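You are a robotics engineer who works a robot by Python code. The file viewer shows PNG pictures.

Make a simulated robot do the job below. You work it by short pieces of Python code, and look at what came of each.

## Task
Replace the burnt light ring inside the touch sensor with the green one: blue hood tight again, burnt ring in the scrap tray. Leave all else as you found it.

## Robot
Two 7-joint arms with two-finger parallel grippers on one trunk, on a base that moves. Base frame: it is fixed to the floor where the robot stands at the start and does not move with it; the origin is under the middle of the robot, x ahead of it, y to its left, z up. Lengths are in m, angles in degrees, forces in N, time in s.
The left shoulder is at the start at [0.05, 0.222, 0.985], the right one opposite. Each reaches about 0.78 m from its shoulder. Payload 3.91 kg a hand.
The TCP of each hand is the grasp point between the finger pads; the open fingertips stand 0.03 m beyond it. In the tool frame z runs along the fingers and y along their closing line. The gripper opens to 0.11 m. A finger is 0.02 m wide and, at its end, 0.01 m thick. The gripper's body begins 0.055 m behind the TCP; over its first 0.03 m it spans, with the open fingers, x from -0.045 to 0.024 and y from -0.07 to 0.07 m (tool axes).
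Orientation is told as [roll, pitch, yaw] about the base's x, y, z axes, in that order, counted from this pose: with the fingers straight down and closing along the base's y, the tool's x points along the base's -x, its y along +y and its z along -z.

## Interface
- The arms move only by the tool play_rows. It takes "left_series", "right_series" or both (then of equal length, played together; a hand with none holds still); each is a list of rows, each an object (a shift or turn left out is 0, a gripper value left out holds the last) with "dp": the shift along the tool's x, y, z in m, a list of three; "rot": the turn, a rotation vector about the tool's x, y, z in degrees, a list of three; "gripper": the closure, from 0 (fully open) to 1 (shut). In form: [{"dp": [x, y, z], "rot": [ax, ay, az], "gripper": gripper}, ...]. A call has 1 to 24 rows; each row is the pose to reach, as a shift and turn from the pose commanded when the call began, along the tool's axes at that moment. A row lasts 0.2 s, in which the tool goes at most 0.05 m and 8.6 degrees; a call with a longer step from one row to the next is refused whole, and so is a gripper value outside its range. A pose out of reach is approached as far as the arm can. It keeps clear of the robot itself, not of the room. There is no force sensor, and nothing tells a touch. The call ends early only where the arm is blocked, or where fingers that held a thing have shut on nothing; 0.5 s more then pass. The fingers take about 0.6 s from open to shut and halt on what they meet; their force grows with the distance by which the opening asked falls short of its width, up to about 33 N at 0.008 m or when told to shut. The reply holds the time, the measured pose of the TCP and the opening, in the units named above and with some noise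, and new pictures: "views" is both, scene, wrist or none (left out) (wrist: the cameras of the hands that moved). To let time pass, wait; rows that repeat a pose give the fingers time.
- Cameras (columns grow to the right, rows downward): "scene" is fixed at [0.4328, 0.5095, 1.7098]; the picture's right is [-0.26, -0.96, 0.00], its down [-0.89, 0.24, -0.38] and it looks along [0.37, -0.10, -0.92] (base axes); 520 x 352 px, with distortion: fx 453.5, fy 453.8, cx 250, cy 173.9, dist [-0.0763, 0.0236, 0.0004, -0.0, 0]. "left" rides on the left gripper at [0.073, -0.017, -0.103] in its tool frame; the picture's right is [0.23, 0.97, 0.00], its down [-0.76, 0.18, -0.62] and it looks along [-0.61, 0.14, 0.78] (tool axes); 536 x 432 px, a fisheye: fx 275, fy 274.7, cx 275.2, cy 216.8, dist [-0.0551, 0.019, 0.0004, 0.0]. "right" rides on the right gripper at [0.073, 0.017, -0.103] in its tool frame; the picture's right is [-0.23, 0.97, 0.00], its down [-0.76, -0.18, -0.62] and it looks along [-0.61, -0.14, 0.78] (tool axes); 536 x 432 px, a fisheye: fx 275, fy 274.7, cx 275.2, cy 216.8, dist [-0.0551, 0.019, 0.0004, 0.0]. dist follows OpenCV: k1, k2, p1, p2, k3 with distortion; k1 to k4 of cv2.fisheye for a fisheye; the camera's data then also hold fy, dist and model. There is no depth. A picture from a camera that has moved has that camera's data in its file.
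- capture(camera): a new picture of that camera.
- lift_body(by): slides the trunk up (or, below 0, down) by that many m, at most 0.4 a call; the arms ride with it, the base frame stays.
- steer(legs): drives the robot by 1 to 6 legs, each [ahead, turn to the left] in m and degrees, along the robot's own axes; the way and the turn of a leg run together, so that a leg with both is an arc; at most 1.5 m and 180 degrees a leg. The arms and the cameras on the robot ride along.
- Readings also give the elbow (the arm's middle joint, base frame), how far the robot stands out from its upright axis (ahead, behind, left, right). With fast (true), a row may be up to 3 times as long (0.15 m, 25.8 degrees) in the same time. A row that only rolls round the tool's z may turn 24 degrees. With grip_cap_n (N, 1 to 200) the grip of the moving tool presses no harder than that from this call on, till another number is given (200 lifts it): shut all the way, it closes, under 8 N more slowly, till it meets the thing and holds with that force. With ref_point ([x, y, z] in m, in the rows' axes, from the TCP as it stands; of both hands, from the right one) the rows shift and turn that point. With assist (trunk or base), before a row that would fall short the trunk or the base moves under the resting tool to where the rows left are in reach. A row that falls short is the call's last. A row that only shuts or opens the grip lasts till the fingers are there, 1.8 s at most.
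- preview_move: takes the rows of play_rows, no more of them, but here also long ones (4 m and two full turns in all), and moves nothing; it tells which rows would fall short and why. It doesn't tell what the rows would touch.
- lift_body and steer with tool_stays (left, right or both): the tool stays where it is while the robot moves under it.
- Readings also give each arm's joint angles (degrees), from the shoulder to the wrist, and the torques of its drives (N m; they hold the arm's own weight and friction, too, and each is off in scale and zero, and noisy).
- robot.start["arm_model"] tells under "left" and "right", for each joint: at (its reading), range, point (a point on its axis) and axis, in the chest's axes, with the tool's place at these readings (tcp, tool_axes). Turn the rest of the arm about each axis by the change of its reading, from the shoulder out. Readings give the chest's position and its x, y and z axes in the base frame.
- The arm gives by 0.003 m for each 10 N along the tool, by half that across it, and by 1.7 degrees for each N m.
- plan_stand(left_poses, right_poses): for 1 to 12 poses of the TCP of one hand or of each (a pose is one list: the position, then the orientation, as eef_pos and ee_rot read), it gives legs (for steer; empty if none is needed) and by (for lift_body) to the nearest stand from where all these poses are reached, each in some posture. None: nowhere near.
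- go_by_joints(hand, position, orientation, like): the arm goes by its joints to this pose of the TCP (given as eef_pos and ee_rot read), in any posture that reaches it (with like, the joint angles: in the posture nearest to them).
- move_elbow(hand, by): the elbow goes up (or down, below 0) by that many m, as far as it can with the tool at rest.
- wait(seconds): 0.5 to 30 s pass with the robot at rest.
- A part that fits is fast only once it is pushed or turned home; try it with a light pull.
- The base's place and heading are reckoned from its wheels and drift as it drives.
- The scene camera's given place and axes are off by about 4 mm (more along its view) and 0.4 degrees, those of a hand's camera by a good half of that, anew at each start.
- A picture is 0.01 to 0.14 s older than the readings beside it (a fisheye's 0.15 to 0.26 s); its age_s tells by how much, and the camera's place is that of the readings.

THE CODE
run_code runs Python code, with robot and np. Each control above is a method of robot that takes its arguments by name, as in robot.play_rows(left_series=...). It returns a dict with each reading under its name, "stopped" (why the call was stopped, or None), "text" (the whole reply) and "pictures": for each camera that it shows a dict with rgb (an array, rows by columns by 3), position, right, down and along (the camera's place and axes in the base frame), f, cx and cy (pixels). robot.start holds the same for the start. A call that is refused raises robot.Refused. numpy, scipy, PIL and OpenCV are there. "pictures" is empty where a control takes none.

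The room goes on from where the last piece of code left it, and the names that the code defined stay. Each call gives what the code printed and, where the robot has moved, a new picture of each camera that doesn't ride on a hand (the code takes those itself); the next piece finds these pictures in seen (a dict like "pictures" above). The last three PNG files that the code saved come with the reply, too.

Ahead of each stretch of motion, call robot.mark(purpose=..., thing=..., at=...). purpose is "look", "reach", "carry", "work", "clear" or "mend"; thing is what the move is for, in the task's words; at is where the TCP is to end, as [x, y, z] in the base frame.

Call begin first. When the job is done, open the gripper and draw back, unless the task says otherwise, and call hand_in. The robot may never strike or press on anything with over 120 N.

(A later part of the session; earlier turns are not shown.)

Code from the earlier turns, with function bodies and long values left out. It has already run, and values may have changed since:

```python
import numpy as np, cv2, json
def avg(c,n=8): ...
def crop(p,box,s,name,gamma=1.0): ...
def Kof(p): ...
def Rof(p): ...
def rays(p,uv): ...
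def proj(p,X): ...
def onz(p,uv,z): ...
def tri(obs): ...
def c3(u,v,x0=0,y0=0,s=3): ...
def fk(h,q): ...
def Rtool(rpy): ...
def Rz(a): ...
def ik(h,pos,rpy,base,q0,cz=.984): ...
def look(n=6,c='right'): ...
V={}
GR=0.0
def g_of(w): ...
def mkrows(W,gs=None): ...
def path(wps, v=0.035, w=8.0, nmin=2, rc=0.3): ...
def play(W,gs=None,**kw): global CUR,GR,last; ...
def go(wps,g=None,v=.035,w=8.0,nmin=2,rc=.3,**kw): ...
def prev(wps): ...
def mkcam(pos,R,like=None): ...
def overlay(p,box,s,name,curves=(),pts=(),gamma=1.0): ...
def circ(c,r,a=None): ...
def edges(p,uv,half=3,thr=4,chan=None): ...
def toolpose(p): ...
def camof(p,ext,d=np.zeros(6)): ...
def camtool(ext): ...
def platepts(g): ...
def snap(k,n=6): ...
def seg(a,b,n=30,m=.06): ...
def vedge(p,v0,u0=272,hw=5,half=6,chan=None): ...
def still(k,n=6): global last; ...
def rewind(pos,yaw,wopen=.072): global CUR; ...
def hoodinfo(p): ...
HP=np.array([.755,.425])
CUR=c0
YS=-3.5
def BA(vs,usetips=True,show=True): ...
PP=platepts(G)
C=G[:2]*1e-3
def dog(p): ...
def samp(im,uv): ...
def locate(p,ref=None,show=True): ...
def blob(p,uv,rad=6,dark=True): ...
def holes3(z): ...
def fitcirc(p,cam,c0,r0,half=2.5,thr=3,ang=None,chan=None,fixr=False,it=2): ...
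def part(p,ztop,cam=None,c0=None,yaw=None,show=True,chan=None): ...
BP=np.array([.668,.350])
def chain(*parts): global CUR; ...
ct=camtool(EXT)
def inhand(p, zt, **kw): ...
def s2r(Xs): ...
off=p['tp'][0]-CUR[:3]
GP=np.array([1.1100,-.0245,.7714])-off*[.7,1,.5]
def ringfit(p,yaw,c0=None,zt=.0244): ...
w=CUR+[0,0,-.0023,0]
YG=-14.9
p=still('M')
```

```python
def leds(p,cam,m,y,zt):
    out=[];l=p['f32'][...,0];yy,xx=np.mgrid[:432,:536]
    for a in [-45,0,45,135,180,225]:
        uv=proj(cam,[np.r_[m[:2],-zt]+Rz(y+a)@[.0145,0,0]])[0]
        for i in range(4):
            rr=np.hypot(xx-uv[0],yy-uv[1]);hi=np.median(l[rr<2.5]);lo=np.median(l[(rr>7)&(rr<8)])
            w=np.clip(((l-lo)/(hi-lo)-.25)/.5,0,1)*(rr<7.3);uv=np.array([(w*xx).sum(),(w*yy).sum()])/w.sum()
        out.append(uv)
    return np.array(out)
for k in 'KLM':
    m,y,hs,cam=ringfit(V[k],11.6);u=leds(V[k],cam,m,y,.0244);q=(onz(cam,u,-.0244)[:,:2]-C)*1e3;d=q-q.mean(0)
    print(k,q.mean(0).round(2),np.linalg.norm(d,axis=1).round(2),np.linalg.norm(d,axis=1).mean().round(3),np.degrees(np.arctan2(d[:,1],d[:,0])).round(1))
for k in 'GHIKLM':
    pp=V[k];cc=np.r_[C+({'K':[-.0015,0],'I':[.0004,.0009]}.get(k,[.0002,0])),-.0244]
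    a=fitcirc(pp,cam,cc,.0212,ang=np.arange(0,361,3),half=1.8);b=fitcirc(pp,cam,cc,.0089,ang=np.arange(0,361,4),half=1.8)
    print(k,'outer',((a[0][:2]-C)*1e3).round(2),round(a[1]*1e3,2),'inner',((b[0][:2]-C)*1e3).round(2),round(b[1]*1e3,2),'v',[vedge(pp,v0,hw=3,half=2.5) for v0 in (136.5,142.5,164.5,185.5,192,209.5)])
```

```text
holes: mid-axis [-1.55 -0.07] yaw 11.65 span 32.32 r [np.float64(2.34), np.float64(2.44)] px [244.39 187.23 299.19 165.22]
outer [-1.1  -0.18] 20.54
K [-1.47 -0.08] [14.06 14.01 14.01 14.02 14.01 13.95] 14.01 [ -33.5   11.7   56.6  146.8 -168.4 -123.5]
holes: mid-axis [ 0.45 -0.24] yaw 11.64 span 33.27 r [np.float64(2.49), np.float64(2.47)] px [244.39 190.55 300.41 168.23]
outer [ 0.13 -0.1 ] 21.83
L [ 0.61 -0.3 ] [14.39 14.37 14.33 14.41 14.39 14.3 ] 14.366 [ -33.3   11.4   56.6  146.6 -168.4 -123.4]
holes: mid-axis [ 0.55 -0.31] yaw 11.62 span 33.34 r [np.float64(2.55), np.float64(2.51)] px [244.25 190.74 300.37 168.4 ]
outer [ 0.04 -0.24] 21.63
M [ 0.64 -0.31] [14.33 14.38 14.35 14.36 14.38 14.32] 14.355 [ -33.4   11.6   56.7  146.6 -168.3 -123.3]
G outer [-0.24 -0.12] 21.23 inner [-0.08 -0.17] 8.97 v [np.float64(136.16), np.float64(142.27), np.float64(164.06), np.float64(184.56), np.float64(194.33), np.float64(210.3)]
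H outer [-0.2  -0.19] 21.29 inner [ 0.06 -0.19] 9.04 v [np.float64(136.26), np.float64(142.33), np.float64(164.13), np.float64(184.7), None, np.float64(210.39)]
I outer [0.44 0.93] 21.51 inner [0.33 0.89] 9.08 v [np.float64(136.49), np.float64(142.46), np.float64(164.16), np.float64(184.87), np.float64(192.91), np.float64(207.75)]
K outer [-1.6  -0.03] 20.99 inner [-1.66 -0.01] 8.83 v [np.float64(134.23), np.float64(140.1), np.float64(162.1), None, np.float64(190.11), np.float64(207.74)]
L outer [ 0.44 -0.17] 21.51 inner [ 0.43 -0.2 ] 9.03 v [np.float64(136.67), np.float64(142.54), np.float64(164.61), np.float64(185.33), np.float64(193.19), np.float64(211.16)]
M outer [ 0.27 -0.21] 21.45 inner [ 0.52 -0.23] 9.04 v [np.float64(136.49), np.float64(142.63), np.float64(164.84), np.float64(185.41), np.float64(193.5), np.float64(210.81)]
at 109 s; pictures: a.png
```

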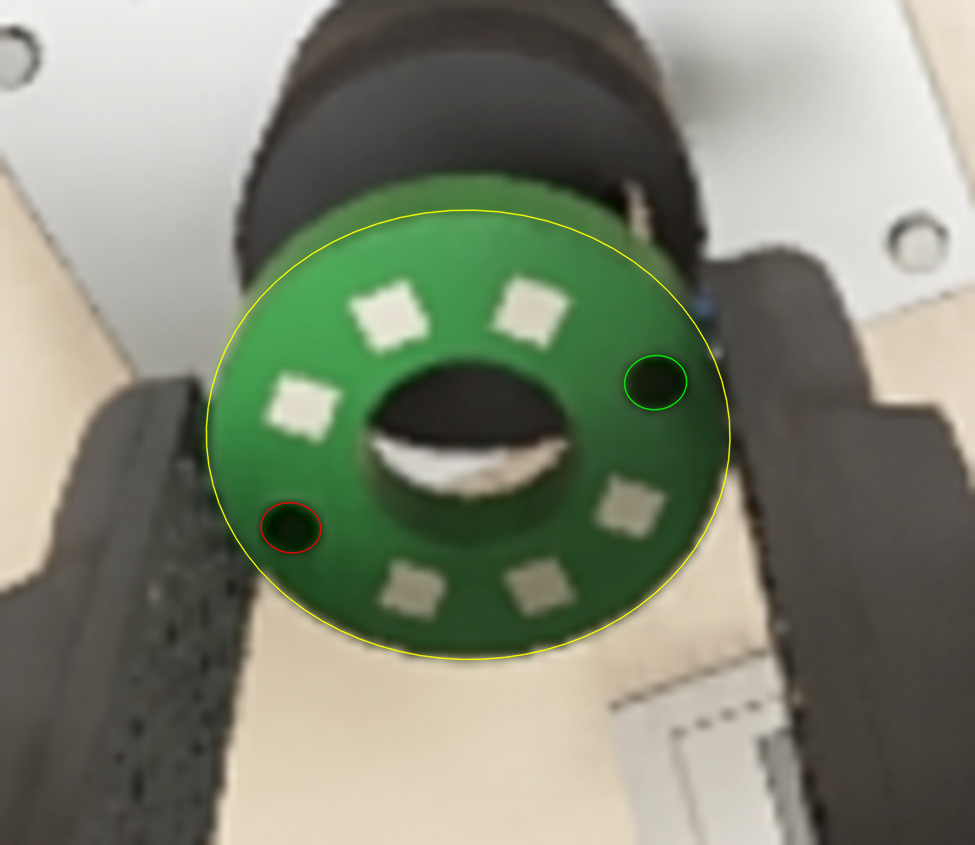

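```python
go([[.7627,.2939,.841,YG]],v=.003)
p=still('N');locate(p,V['y']);locate(p,V['x']);
```

```text
cmd [  0.7627   0.2939   0.841  -14.9   ] meas [0.7628, 0.2956, 0.8406] [-0.2, 0.2, -15.0] d [ 0.1  1.7 -0.4] w 0.042 
  q [94.6, 73.0, -84.3, 131.9, -82.0, 96.7, -45.7] tq [5.59, -0.36, 3.19, -0.64, -0.02, -0.1, -0.33] chest [0.3746, 0.1531, 0.985] t 109.2
still [0.7629, 0.2957, 0.8407] [-0.2, 0.1, -15.0] 0.042 [5.63, -1.41, 2.65, -1.93, 0.03, 0.09, -0.25]
TCP-axis mm [0.69 0.4 ] z 0.84127 yaw -14.9 true-cmd [-0.67  2.12  0.27] rms 0.34
TCP-axis mm [0.65 0.38] z 0.84129 yaw -14.93 true-cmd [-0.71  2.1   0.29] rms 0.3
at 110 s; pictures: scene
```

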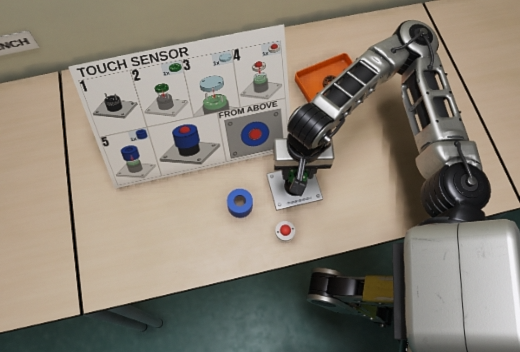

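```python
play([[.76225,.29375,.8402,YG],[.76225,.29375,.8385,YG]])
p=still('O');locate(p,V['y']);locate(p,V['x']);m,y,hs,cam=ringfit(p,11.6)
```

```text
cmd [  0.7622   0.2938   0.8385 -14.9   ] meas [0.762, 0.2956, 0.8376] [-0.2, 0.1, -15.0] d [-0.2  1.8 -0.9] w 0.042 
  q [94.3, 72.9, -84.5, 132.1, -82.5, 96.4, -45.5] tq [4.87, 0.23, 3.13, -1.47, 0.02, -0.05, -0.29] chest [0.3745, 0.1532, 0.985] t 110.6
still [0.762, 0.2955, 0.8375] [-0.2, 0.1, -15.0] 0.042 [4.95, -0.18, 3.68, -1.41, 0.06, -0.05, -0.28]
TCP-axis mm [0.06 0.79] z 0.83861 yaw -14.92 true-cmd [-0.85  2.67  0.11] rms 0.34
TCP-axis mm [0.05 0.75] z 0.83868 yaw -14.95 true-cmd [-0.86  2.62  0.18] rms 0.28
holes: mid-axis [ 0.54 -0.31] yaw 11.62 span 33.33 r [np.float64(2.55), np.float64(2.51)] px [244.27 190.72 300.38 168.39]
outer [-0.   -0.26] 21.65
at 111 s; pictures: scene, a.png
```

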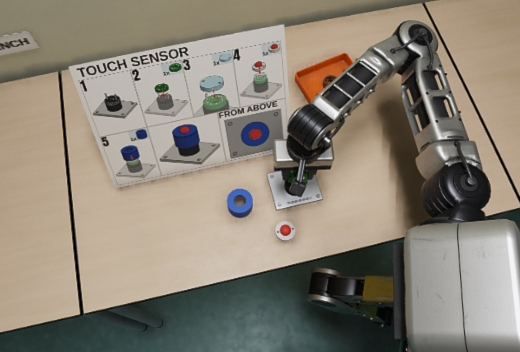

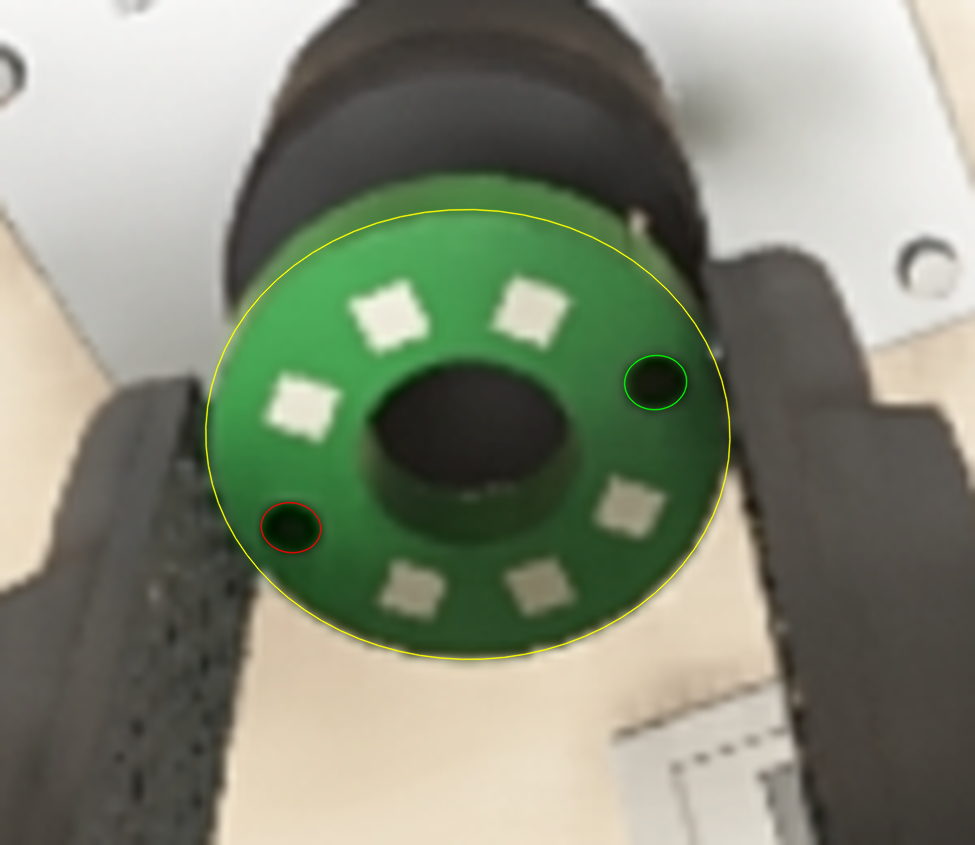

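```python
play([[.76225,.29325,.8382,YG],[.76225,.29325,.8365,YG],[.76225,.29325,.8345,YG]])
p=still('P');locate(p,V['y']);m,y,hs,cam=ringfit(p,11.6)
```

```text
cmd [  0.7622   0.2933   0.8345 -14.9   ] meas [0.7619, 0.2941, 0.8341] [-0.2, 0.1, -15.0] d [-0.3  0.8 -0.4] w 0.042 
  q [93.7, 73.2, -84.8, 132.4, -83.2, 95.9, -45.5] tq [4.97, 0.05, 3.32, -0.85, 0.1, -0.03, -0.32] chest [0.3746, 0.1532, 0.985] t 111.9
still [0.7619, 0.2941, 0.8341] [-0.2, 0.1, -15.0] 0.042 [5.36, -0.77, 3.81, -0.94, 0.09, 0.13, -0.31]
TCP-axis mm [-0.03 -0.14] z 0.83467 yaw -14.94 true-cmd [-0.94  2.23  0.17] rms 0.32
holes: mid-axis [ 0.54 -0.31] yaw 11.72 span 33.28 r [np.float64(2.55), np.float64(2.47)] px [244.33 190.74 300.31 168.36]
outer [-0.01 -0.28] 21.66
at 112 s; pictures: scene, a.png
```

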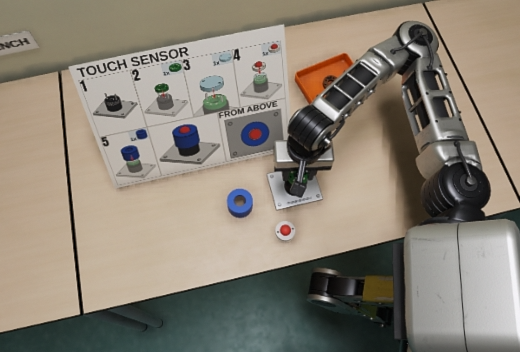

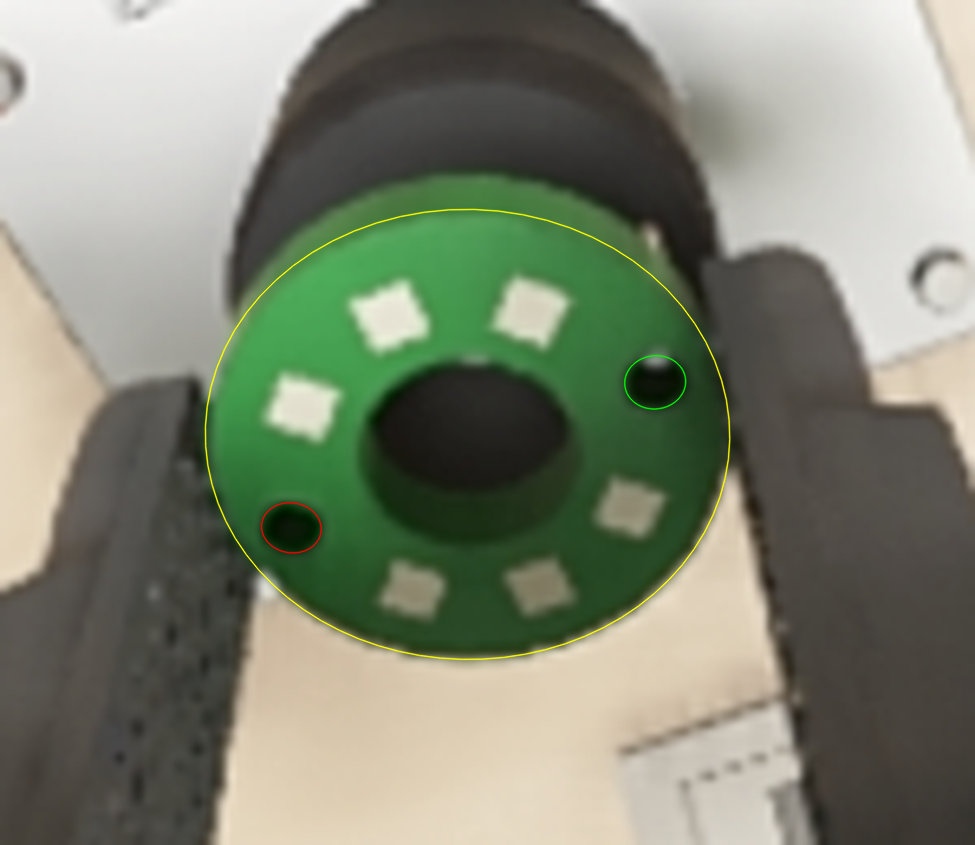

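```python
go([[.7623,.2939,.8143,YG]],v=.004)
p=still('Q');locate(p,V['y']);m,y,hs,cam=ringfit(p,11.6)
u=leds(p,cam,np.r_[C+[.0006,-.0003],0],11.6,.0244);print(((onz(cam,u,-.0244)[:,:2]-C)*1e3).mean(0))
```

```text
cmd [  0.7623   0.2939   0.8143 -14.9   ] meas [0.7627, 0.2948, 0.8149] [-0.1, 0.1, -15.0] d [0.4 0.9 0.6] w 0.042 
  q [90.9, 73.6, -86.3, 132.9, -86.6, 93.3, -45.6] tq [5.4, -1.08, 3.09, -0.78, 0.31, -0.05, -0.34] chest [0.3746, 0.1531, 0.9851] t 114.3
still [0.7627, 0.2948, 0.815] [-0.2, 0.1, -15.0] 0.042 [5.36, -1.0, 3.56, -0.93, 0.0, 0.08, -0.25]
TCP-axis mm [-0.09 -0.15] z 0.81542 yaw -14.97 true-cmd [-1.05  1.57  1.12] rms 0.27
holes: mid-axis [ 0.47 -0.49] yaw 11.7 span 33.0 r [np.float64(2.72), np.float64(2.38)] px [244.18 190.61 299.7  168.41]
outer [-0.08 -0.35] 21.78
[ 0.5965 -0.1952]
at 115 s; pictures: scene, a.png
```

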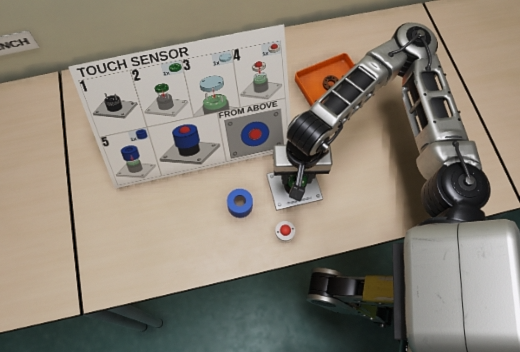

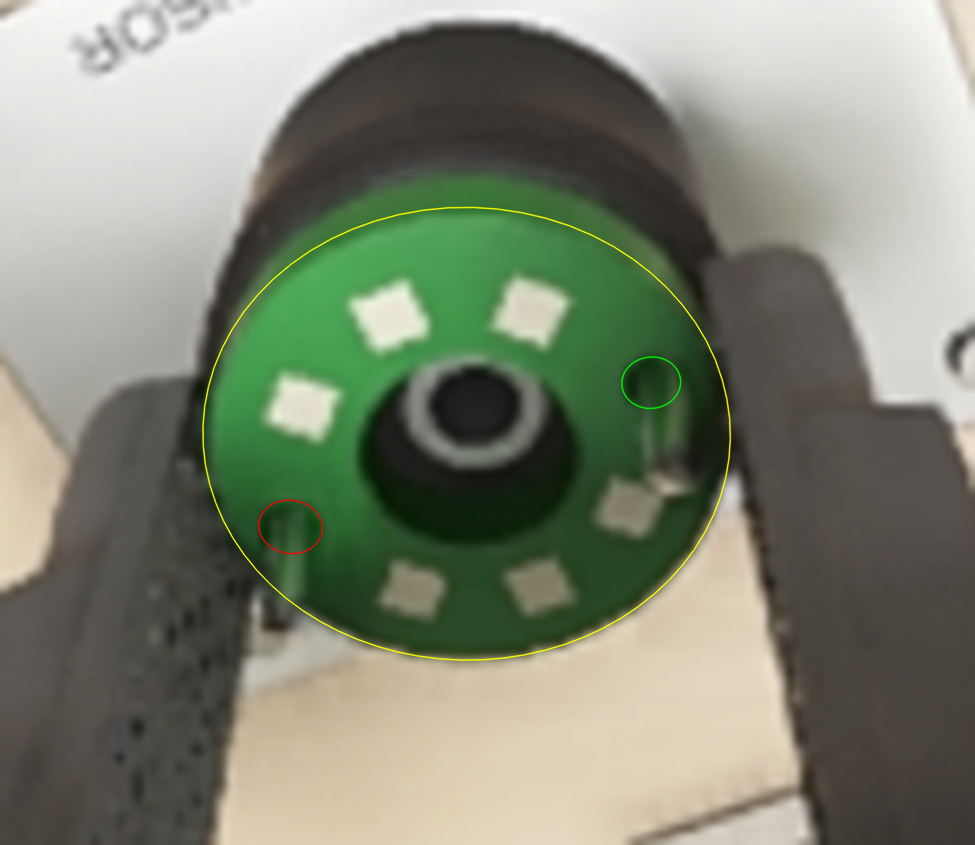

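```python
robot.mark(purpose='clear',thing='green ring',at=[.7623,.2939,.85])
play([CUR,CUR],[g_of(.046),g_of(.06)])
robot.mark(purpose='reach',thing='button and clear disc',at=[*BP,.771])
play(chain(([[.7623,.2939,.858,YG],[*BP,.85,YS],[*BP,.785,YS]],dict(v=.028,rc=.3)),([[*BP,.771,YS]],dict(v=.008))))
p=still('R');m,y,hs,cam=inhand(p,.0154,c0=C-[.0005,0])
overlay(p,(200,70,350,240),6,'a.png',[proj(cam,circ(h[0],h[1])) for h in hs]);
```

```text
cmd [  0.7623   0.2939   0.8143 -14.9   ] meas [0.7627, 0.2948, 0.815] [-0.2, 0.1, -15.0] d [0.4 0.9 0.7] w 0.0601 
  q [91.0, 73.6, -86.3, 132.9, -86.5, 93.3, -45.7] tq [5.07, -0.34, 3.7, -0.67, 0.07, 0.08, -0.23] chest [0.3745, 0.1532, 0.985] t 115.5
cmd [ 0.668  0.35   0.771 -3.5  ] meas [0.668, 0.3512, 0.7701] [-0.4, -0.1, -3.8] d [ 0.   1.2 -0.9] w 0.0601 
  q [86.2, 49.8, -91.1, 131.2, -94.4, 88.9, -34.8] tq [7.12, 0.57, 3.7, -0.38, 0.09, 0.12, -0.23] chest [0.3735, 0.1537, 0.9845] t 118.2
still [0.668, 0.3511, 0.7706] [-0.3, -0.1, -3.8] 0.0601 [7.22, 0.99, 3.46, -0.37, 0.01, 0.03, -0.25]
holes: mid-axis [-0.92 -1.32] yaw 0.49 span 32.86 r [np.float64(2.43), np.float64(2.35)] px [237.99 193.33 300.64 180.28]
at 119 s; pictures: scene, a.png
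```

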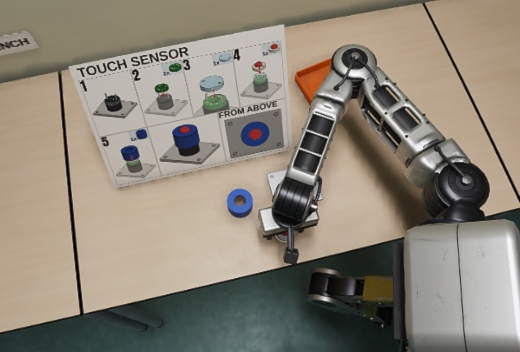

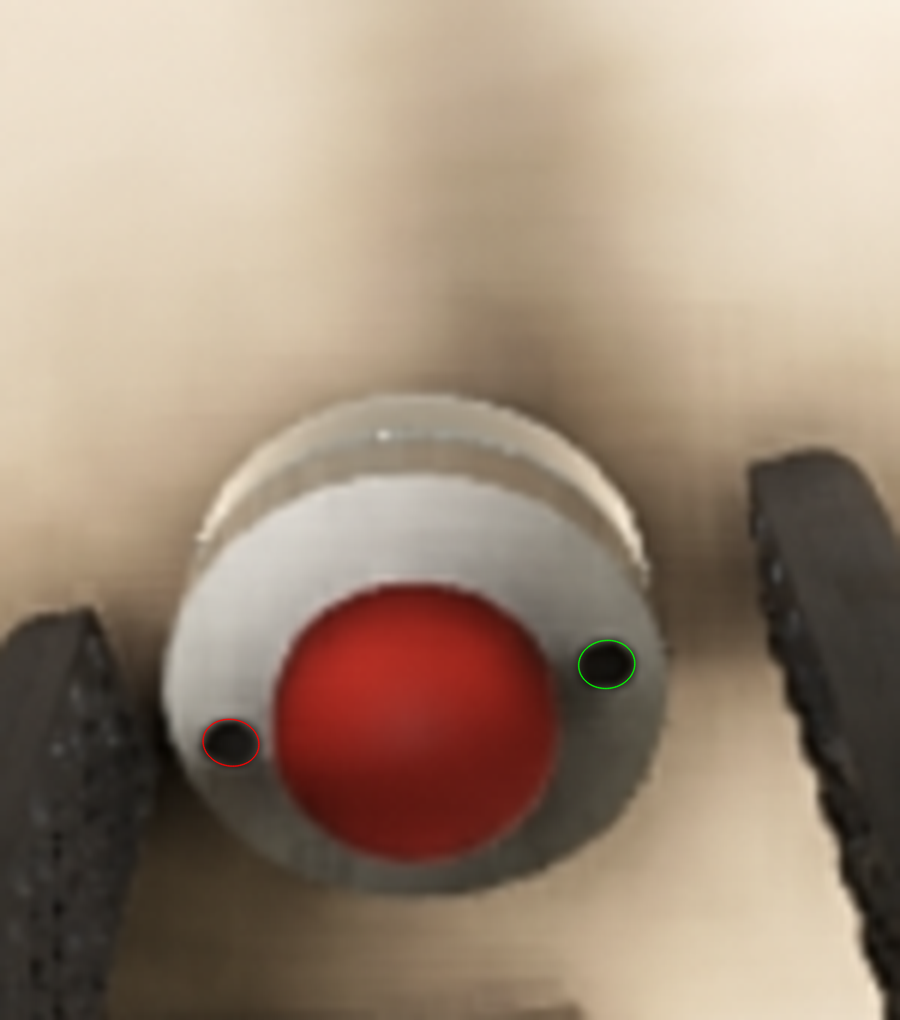

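```python
w=CUR+[-.0007,-.0012,0,0]
play([w],[g_of(.050)])
p=snap('S');m,y,hs,cam=inhand(p,.0154,c0=C-[.0005,0])
if abs(m[1]-C[1]+.00007)<.0005:
    play([CUR],[1.0])
    p=still('T');m,y,hs,cam=inhand(p,.0154,c0=C-[.0003,0])
overlay(p,(200,70,350,240),6,'a.png',[proj(cam,circ(h[0],h[1])) for h in hs]);
```

```text
cmd [ 0.6673  0.3488  0.771  -3.5   ] meas [0.6684, 0.3509, 0.7703] [-0.1, -0.2, -3.3] d [ 1.1  2.1 -0.7] w 0.05 
  q [86.2, 49.8, -91.0, 131.5, -94.4, 88.9, -34.9] tq [6.35, -0.72, 3.64, -0.58, 0.02, 0.08, -0.22] chest [0.3735, 0.1537, 0.9845] t 119.4
holes: mid-axis [-0.38 -0.06] yaw -0.16 span 32.81 r [np.float64(2.44), np.float64(2.4)] px [240.56 193.39 303.32 181.03]
cmd [ 0.6673  0.3488  0.771  -3.5   ] meas [0.6684, 0.3509, 0.7701] [-0.1, -0.2, -3.3] d [ 1.1  2.1 -0.9] w 0.042 
  q [86.2, 49.8, -91.1, 131.5, -94.4, 88.9, -34.9] tq [6.68, -0.19, 3.13, -0.05, 0.06, 0.06, -0.24] chest [0.3735, 0.1537, 0.9845] t 120.2
still [0.6684, 0.3509, 0.7701] [-0.1, -0.2, -3.3] 0.042 [6.99, 0.54, 3.64, -0.51, 0.05, 0.0, -0.25]
holes: mid-axis [ 0.06 -0.04] yaw -0.07 span 32.77 r [np.float64(2.43), np.float64(2.47)] px [240.9  194.09 303.46 181.71]
at 121 s; pictures: scene, a.png
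```

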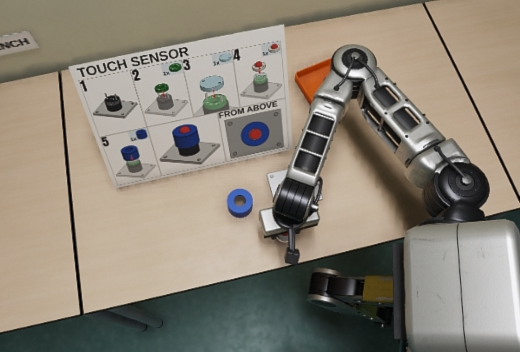

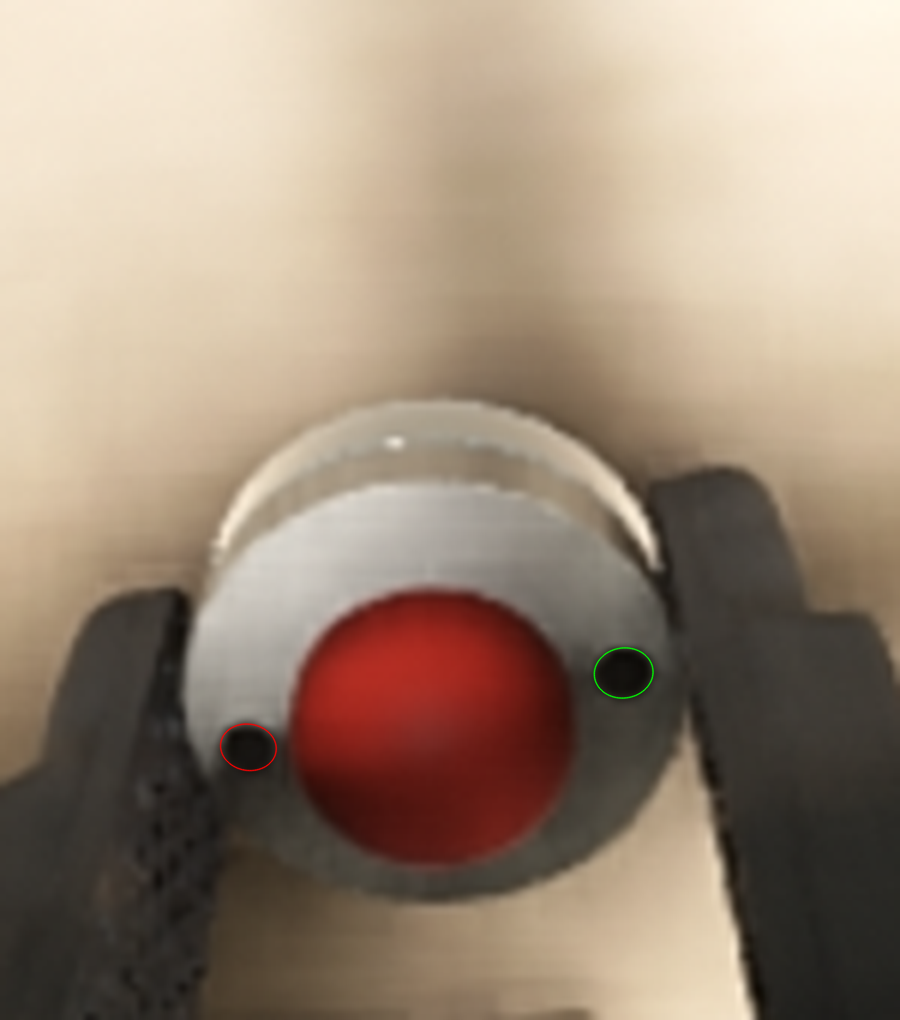

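```python
robot.mark(purpose='carry',thing='clear disc and button back onto the pins',at=[.7622,.294,.825])
YB=-3.15
play(chain(([[CUR[0],CUR[1],.862,YS],[.7622,.2940,.864,YB],[.7622,.2940,.849,YB]],dict(v=.028,rc=.35)),([[.7622,.2940,.8435,YB]],dict(v=.003))))
p=still('U');locate(p,V['y']);locate(p,V['x']);m,y,hs,cam=inhand(p,.0154,c0=C)
for k in 'ABTU':
    a=fitcirc(V[k],cam,np.r_[C-[.0003,0],-.0154],.0213,ang=np.arange(0,361,3),half=2);print(k,((a[0][:2]-C)*1e3).round(2),round(a[1]*1e3,2),[vedge(V[k],v0,hw=3,half=2.5) for v0 in (135.5,142.5,149,167,213.5,219.5)])
overlay(p,(200,70,350,240),6,'a.png',[proj(cam,circ(h[0],h[1])) for h in hs]);
```

```text
cmd [ 0.7622  0.294   0.8435 -3.15  ] meas [0.7626, 0.294, 0.8448] [0.0, -0.1, -3.3] d [0.4 0.  1.3] w 0.042 
  q [92.5, 73.2, -81.3, 132.1, -81.9, 97.8, -57.1] tq [4.73, -0.45, 3.34, -1.13, -0.01, -0.1, -0.2] chest [0.3746, 0.1538, 0.985] t 123.2
still [0.7623, 0.2941, 0.8447] [0.0, -0.1, -3.3] 0.042 [5.76, -1.71, 3.54, -1.41, 0.05, 0.08, -0.29]
TCP-axis mm [ 0.33 -0.72] z 0.84408 yaw -3.3 true-cmd [-0.53  0.9   0.58] rms 0.34
TCP-axis mm [ 0.34 -0.7 ] z 0.8441 yaw -3.3 true-cmd [-0.52  0.92  0.6 ] rms 0.26
holes: mid-axis [-0.   -0.11] yaw 0.44 span 32.85 r [np.float64(2.54), np.float64(2.35)] px [240.75 194.27 303.34 181.38]
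A [-0.71 -0.06] 21.29 [np.float64(135.3), np.float64(142.7), np.float64(148.53), np.float64(166.76), np.float64(213.1), np.float64(219.1)]
B [-0.54 -0.02] 21.37 [np.float64(135.36), np.float64(142.47), np.float64(148.59), np.float64(166.74), np.float64(213.26), np.float64(219.51)]
T [-0.11  0.06] 21.27 [np.float64(136.33), np.float64(143.1), np.float64(149.91), np.float64(167.74), np.float64(213.39), np.float64(220.19)]
U [-0.18  0.02] 21.2 [np.float64(136.39), np.float64(143.27), np.float64(148.96), np.float64(167.81), np.float64(213.29), np.float64(220.11)]
at 124 s; pictures: scene, a.png
```

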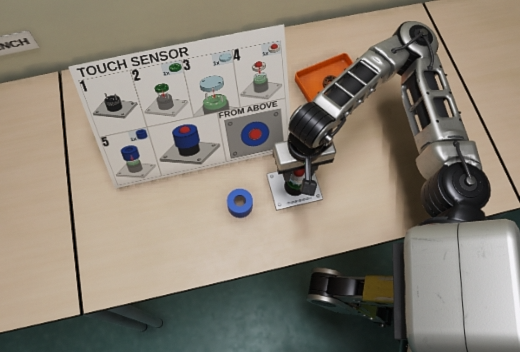

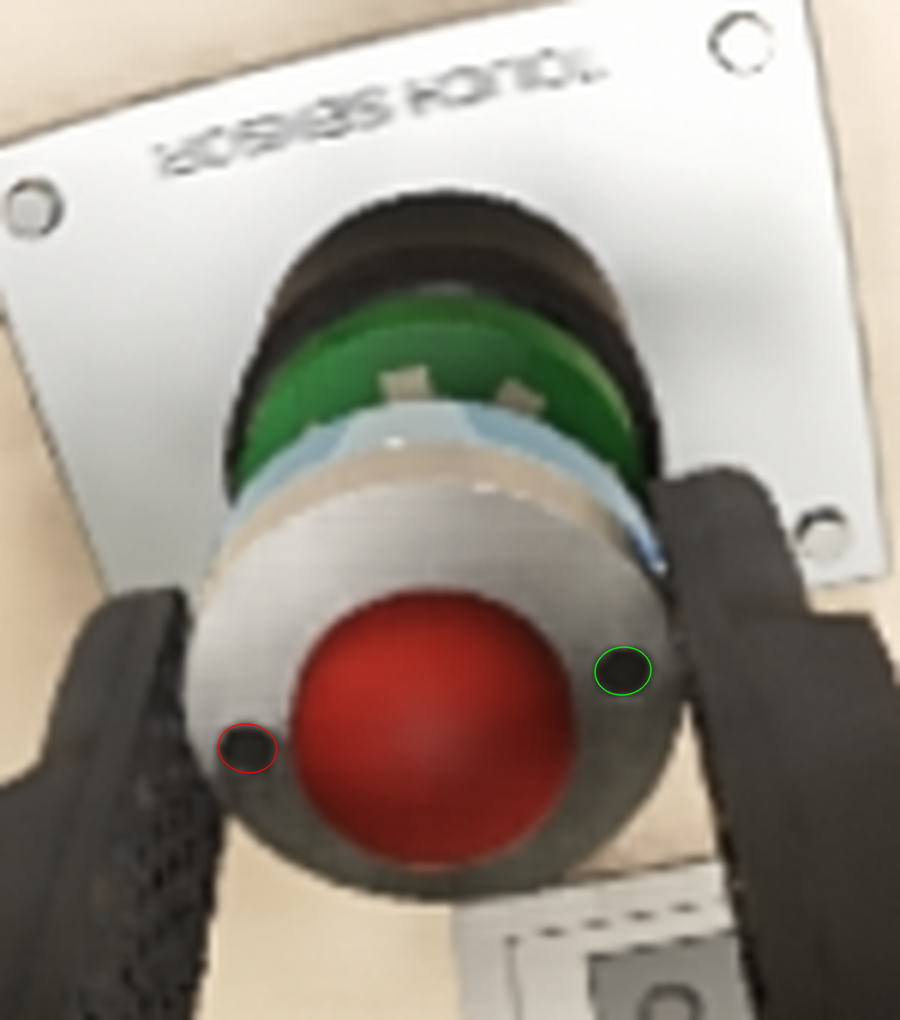

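```python
play([[.7618,.2947,.8425,-3.3],[.7618,.2947,.8403,-3.3]])
p=still('W');locate(p,V['y']);
```

```text
cmd [ 0.7618  0.2947  0.8403 -3.3   ] meas [0.7611, 0.2949, 0.8417] [0.0, 0.1, -3.2] d [-0.7  0.2  1.4] w 0.042 
  q [92.2, 73.1, -81.5, 132.3, -82.3, 97.4, -56.9] tq [4.72, 0.98, 3.17, -1.21, -0.01, -0.02, -0.33] chest [0.3746, 0.1539, 0.985] t 124.4
still [0.7612, 0.2948, 0.8417] [-0.1, 0.1, -3.2] 0.042 [5.07, 0.34, 3.86, -1.59, 0.1, 0.01, -0.25]
TCP-axis mm [-0.05 -0.41] z 0.84151 yaw -3.32 true-cmd [-0.51  0.51  1.21] rms 0.34
at 125 s; pictures: scene
```

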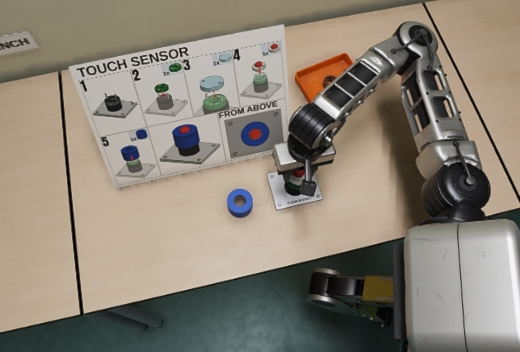

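```python
play([[.7618,.2951,.8400,-3.3],[.7618,.2951,.8385,-3.3],[.7618,.2951,.8365,-3.3]])
p=still('Y');locate(p,V['y']);m,y,hs,cam=inhand(p,.0154,c0=C)
overlay(p,(200,70,350,240),6,'a.png',[proj(cam,circ(h[0],h[1])) for h in hs]);
```

```text
cmd [ 0.7618  0.2951  0.8365 -3.3   ] meas [0.7619, 0.2954, 0.8368] [-0.1, 0.1, -3.2] d [0.1 0.3 0.3] w 0.042 
  q [91.6, 73.0, -81.8, 132.2, -83.1, 96.9, -57.1] tq [5.04, -0.52, 3.65, -1.03, -0.01, -0.01, -0.23] chest [0.3746, 0.1539, 0.985] t 125.8
still [0.7618, 0.2954, 0.8367] [-0.1, 0.1, -3.2] 0.042 [5.23, 0.12, 3.07, -1.35, 0.04, 0.05, -0.23]
TCP-axis mm [0.26 0.6 ] z 0.83738 yaw -3.34 true-cmd [-0.2   1.12  0.88] rms 0.34
holes: mid-axis [-0.02 -0.11] yaw 0.33 span 32.86 r [np.float64(2.49), np.float64(2.34)] px [240.71 194.19 303.34 181.4 ]
at 126 s; pictures: scene, a.png
```

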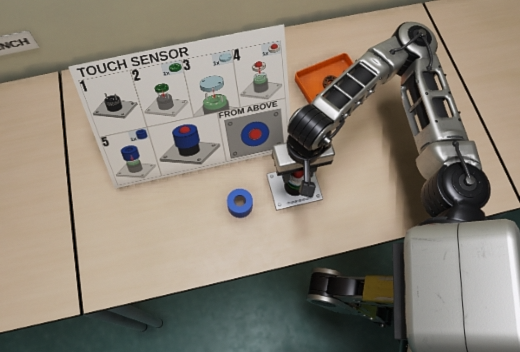

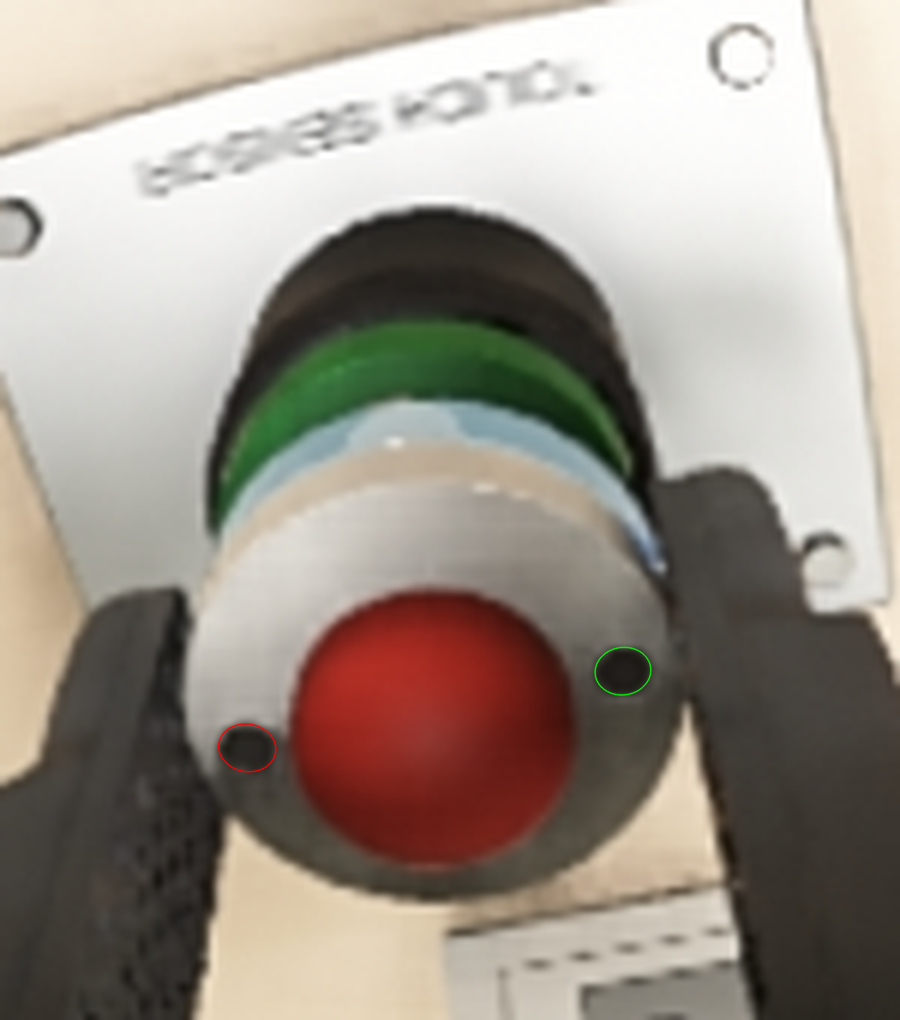

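```python
play([[.7616,.2947,z,-3.3] for z in (.8355,.8335,.8312,.8288,.8264,.8246,.8238)])
p=still('Z');locate(p,V['y']);m,y,hs,cam=inhand(p,.0154,c0=C);part(p,.8098)
overlay(p,(200,90,350,240),6.5,'a.png',[proj(p['cam'],circ(np.r_[C,z],.0213)) for z in [.7925,.8098]]);
```

```text
cmd [ 0.7616  0.2947  0.8238 -3.3   ] meas [0.7614, 0.296, 0.8253] [-0.1, 0.1, -3.2] d [-0.2  1.3  1.5] w 0.042 
  q [89.9, 73.2, -82.7, 132.7, -85.2, 95.3, -57.0] tq [4.1, -1.26, 2.69, -0.62, 0.07, -0.09, -0.18] chest [0.3744, 0.1538, 0.9851] t 127.8
still [0.7614, 0.296, 0.8253] [-0.1, 0.0, -3.2] 0.042 [4.37, -1.1, 2.94, -0.73, 0.11, -0.17, -0.18]
TCP-axis mm [-0.47  0.46] z 0.82561 yaw -3.28 true-cmd [-0.73  1.38  1.81] rms 0.22
holes: mid-axis [-0.04 -0.13] yaw 0.37 span 32.88 r [np.float64(2.42), np.float64(2.37)] px [240.64 194.2  303.31 181.36]
holes: mid-axis [-0.26  0.22] yaw -2.86 span 33.01 r [np.float64(2.43), np.float64(2.37)] px [240.64 194.2  303.32 181.36]
at 128 s; pictures: scene, a.png
```

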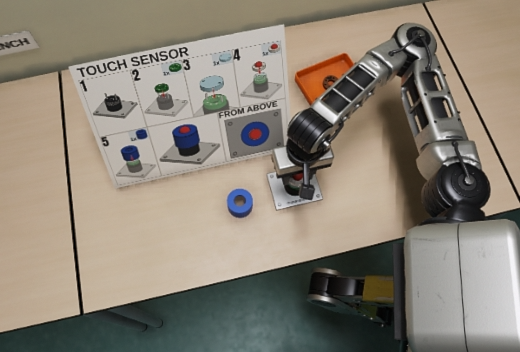

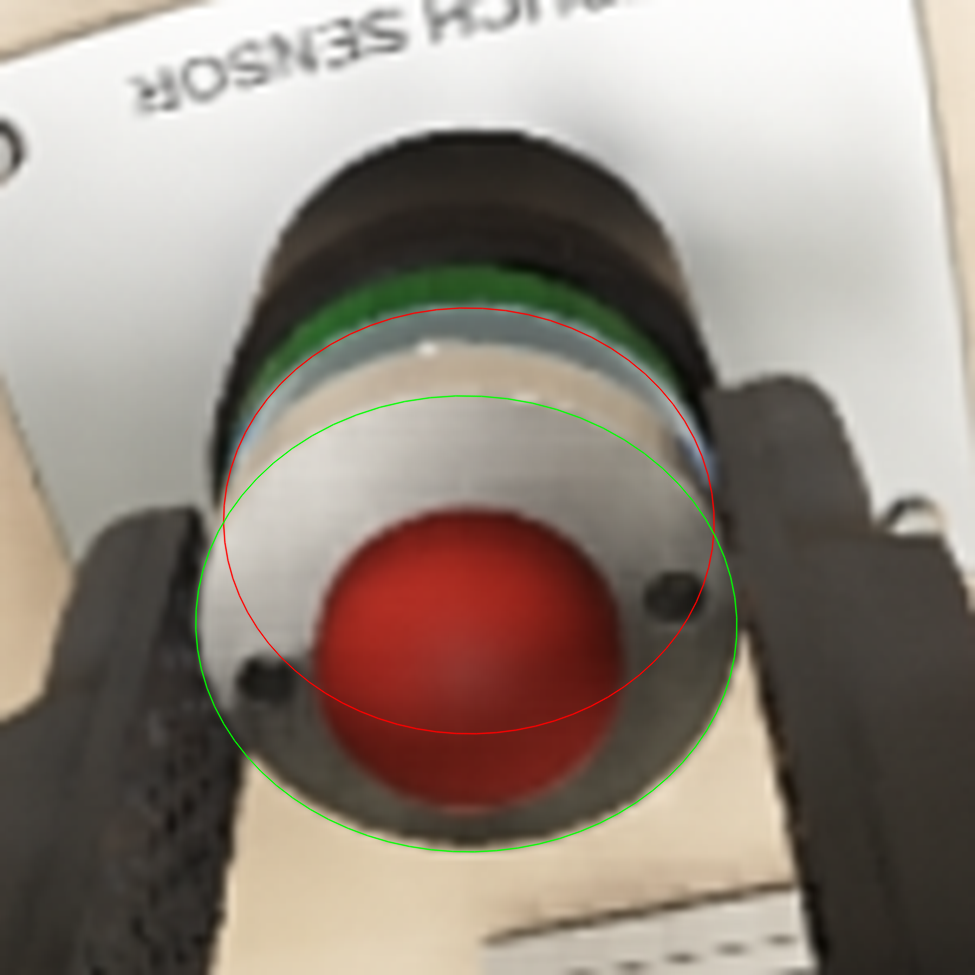

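```python
robot.mark(purpose='clear',thing='button and clear disc',at=[.7616,.2947,.865])
play([CUR,CUR+[0,0,.001,0]],[g_of(.046),g_of(.06)])
robot.mark(purpose='reach',thing='blue hood',at=[*HP,.776])
W=path([[.7616,.2947,.880,-3.3],[*HP,.862,15],[*HP,.776,15]],v=.028,rc=.28)
play(W,list(np.minimum(1,np.arange(1,len(W)+1)/7)*(g_of(.078)-GR)+GR),grip_cap_n=200)
p=still('h1')
def hoodfit(p,c0=C,zt=-.0012):
    R=Rtool([0,0,0]); cam=mkcam(np.r_[C,0]+R@ct['position'],R@Rof(ct))
    a=fitcirc(p,cam,np.r_[c0,-zt],.0277,ang=np.r_[np.arange(-95,80,3)],half=4,it=3);b=fitcirc(p,cam,a[0],.0128,half=3,it=3)
    print('hood outer',((a[0][:2]-C)*1e3).round(2),round(a[1]*1e3,2),'hole',((b[0][:2]-C)*1e3).round(2),round(b[1]*1e3,2))
    overlay(p,(160,40,410,290),4,'a.png',[proj(cam,circ(h[0],h[1])) for h in (a,b)]); return a,b
hoodfit(V['e']);hoodfit(V['v']);hoodfit(p);hoodinfo(p)
S6=avg('scene',8);crop(S6,(255,150,335,220),12,'b.png',.8)
```

```text
cmd [ 0.7616  0.2947  0.8248 -3.3   ] meas [0.7611, 0.296, 0.8252] [-0.2, -0.1, -3.2] d [-0.5  1.3  0.4] w 0.0603 
  q [89.9, 73.1, -82.7, 132.7, -85.1, 95.5, -56.9] tq [5.66, -0.59, 3.36, -1.49, 0.03, 0.16, -0.28] chest [0.3745, 0.1539, 0.985] t 129.1
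cmd [ 0.755  0.425  0.776 15.   ] meas [0.7537, 0.4238, 0.7774] [0.1, -0.1, 14.9] d [-1.3 -1.2  1.4] w 0.0784 
  q [86.3, 48.5, -88.6, 108.2, -92.9, 89.4, -75.2] tq [8.01, 0.96, 4.33, -0.53, 0.0, 0.02, -0.28] chest [0.3743, 0.1527, 0.9832] t 131.7
still [0.7536, 0.4237, 0.7777] [0.1, -0.1, 14.9] 0.0784 [8.65, 0.84, 4.36, -0.67, 0.03, 0.05, -0.24]
hood outer [-0.19 -0.71] 27.49 hole [ 0.49 -0.89] 13.23
hood outer [-0.16  0.16] 27.52 hole [-0.    0.23] 12.7
hood outer [-0.77  2.08] 27.23 hole [-0.57  2.24] 12.5
post foot 112.03 hood rim 122.55 dome 226.04 hood far 247.29
at 132 s; pictures: scene, a.png, b.png
```

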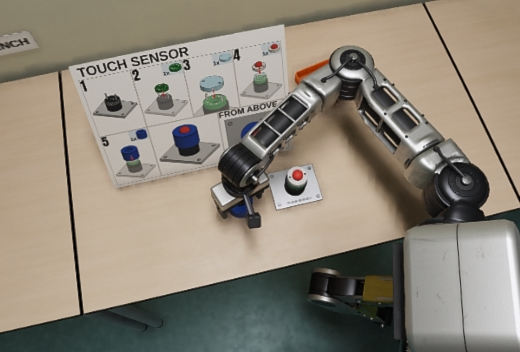

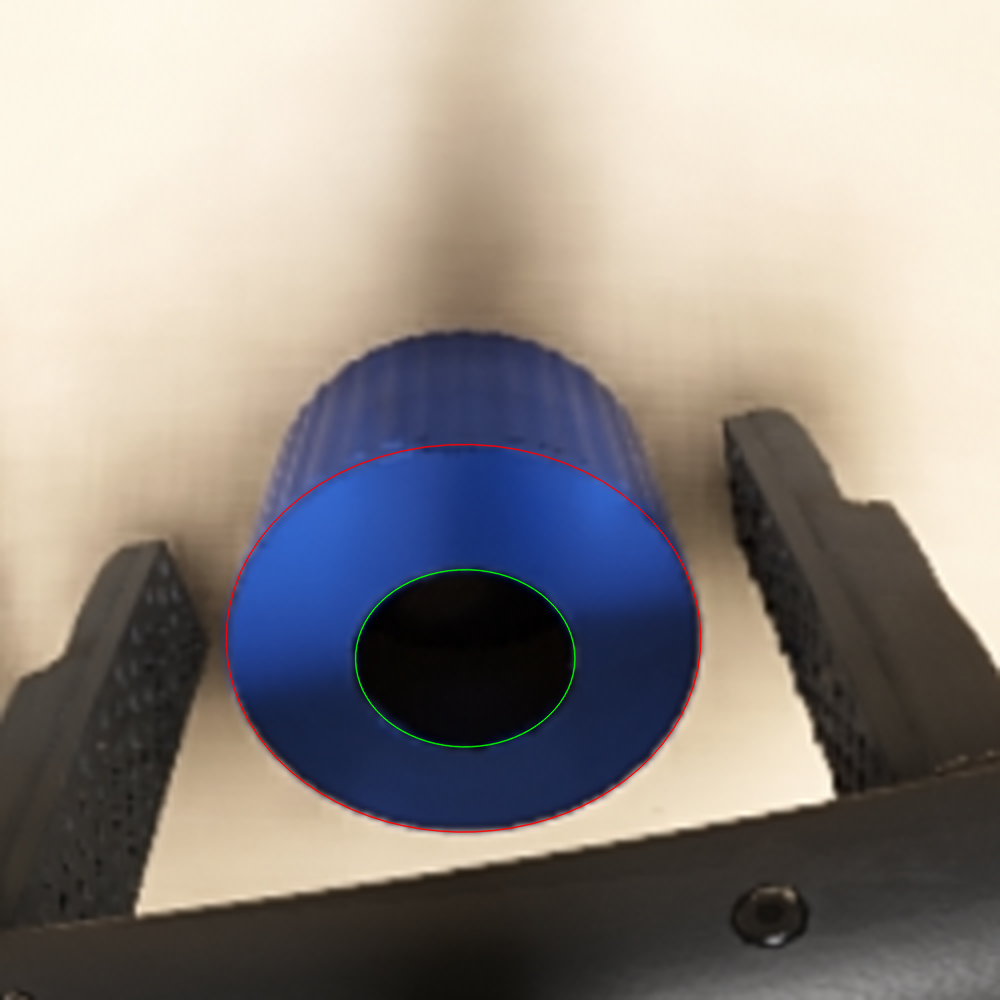

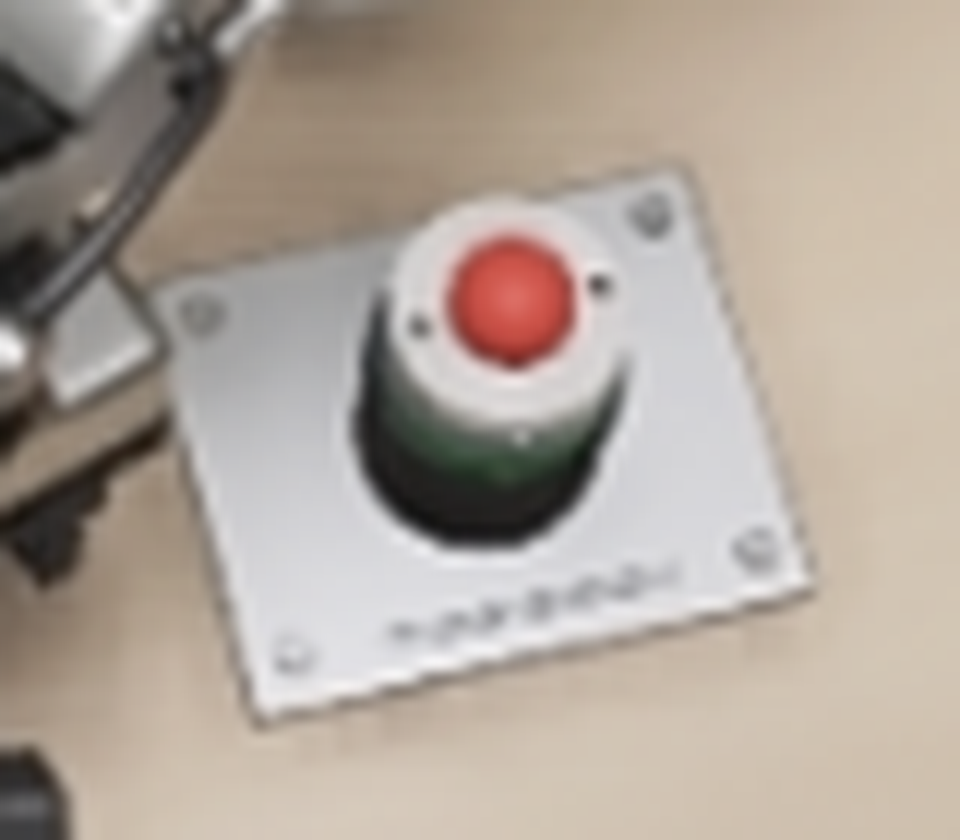

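```python
w=CUR+[-.0004,.0018,-.001,0]
play([w,w],[g_of(.066),1.0])
p=snap('h2');hoodfit(p);hoodinfo(p)
robot.mark(purpose='carry',thing='blue hood back onto the sensor',at=[.762,.2942,.817])
play(chain(([[CUR[0],CUR[1],.885,15],[.7621,.2942,.888,15],[.7621,.2942,.868,15]],dict(v=.028,rc=.35)),([[.7621,.2942,.853,15]],dict(v=.007))))
p=still('h3');locate(p,V['y']);locate(p,V['x']);hoodfit(p);hoodinfo(p)
```

```text
cmd [ 0.7546  0.4268  0.775  15.    ] meas [0.754, 0.427, 0.7766] [0.1, -0.1, 14.9] d [-0.6  0.2  1.6] w 0.055 
  q [86.2, 48.0, -88.6, 107.7, -93.0, 89.3, -75.3] tq [7.86, -0.2, 4.26, -0.68, 0.08, 0.06, -0.28] chest [0.3743, 0.1527, 0.9832] t 133.2
hood outer [0.02 0.19] 27.36 hole [0.36 0.24] 12.8
post foot 113.82 hood rim 123.99 dome 228.27 hood far 249.46
cmd [ 0.7621  0.2942  0.853  15.    ] meas [0.7605, 0.2952, 0.8533] [-0.1, -0.1, 14.9] d [-1.6  1.   0.3] w 0.055 
  q [94.1, 72.5, -80.8, 131.8, -80.2, 99.0, -74.8] tq [5.1, 0.02, 3.72, -1.33, -0.03, -0.05, -0.19] chest [0.3743, 0.1527, 0.9834] t 136.5
still [0.7605, 0.2951, 0.8532] [-0.1, -0.1, 14.9] 0.055 [5.71, -0.73, 3.26, -1.24, 0.11, 0.05, -0.23]
TCP-axis mm [-0.96 -0.17] z 0.85274 yaw 14.97 true-cmd [-1.73  1.25 -0.26] rms 0.39
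TCP-axis mm [-0.93 -0.15] z 0.85266 yaw 14.98 true-cmd [-1.69  1.27 -0.34] rms 0.28
hood outer [0.25 0.17] 27.23 hole [0.48 0.1 ] 12.96
post foot 116.72 hood rim 123.95 dome 228.16 hood far 249.55
at 137 s; pictures: scene, a.png
```

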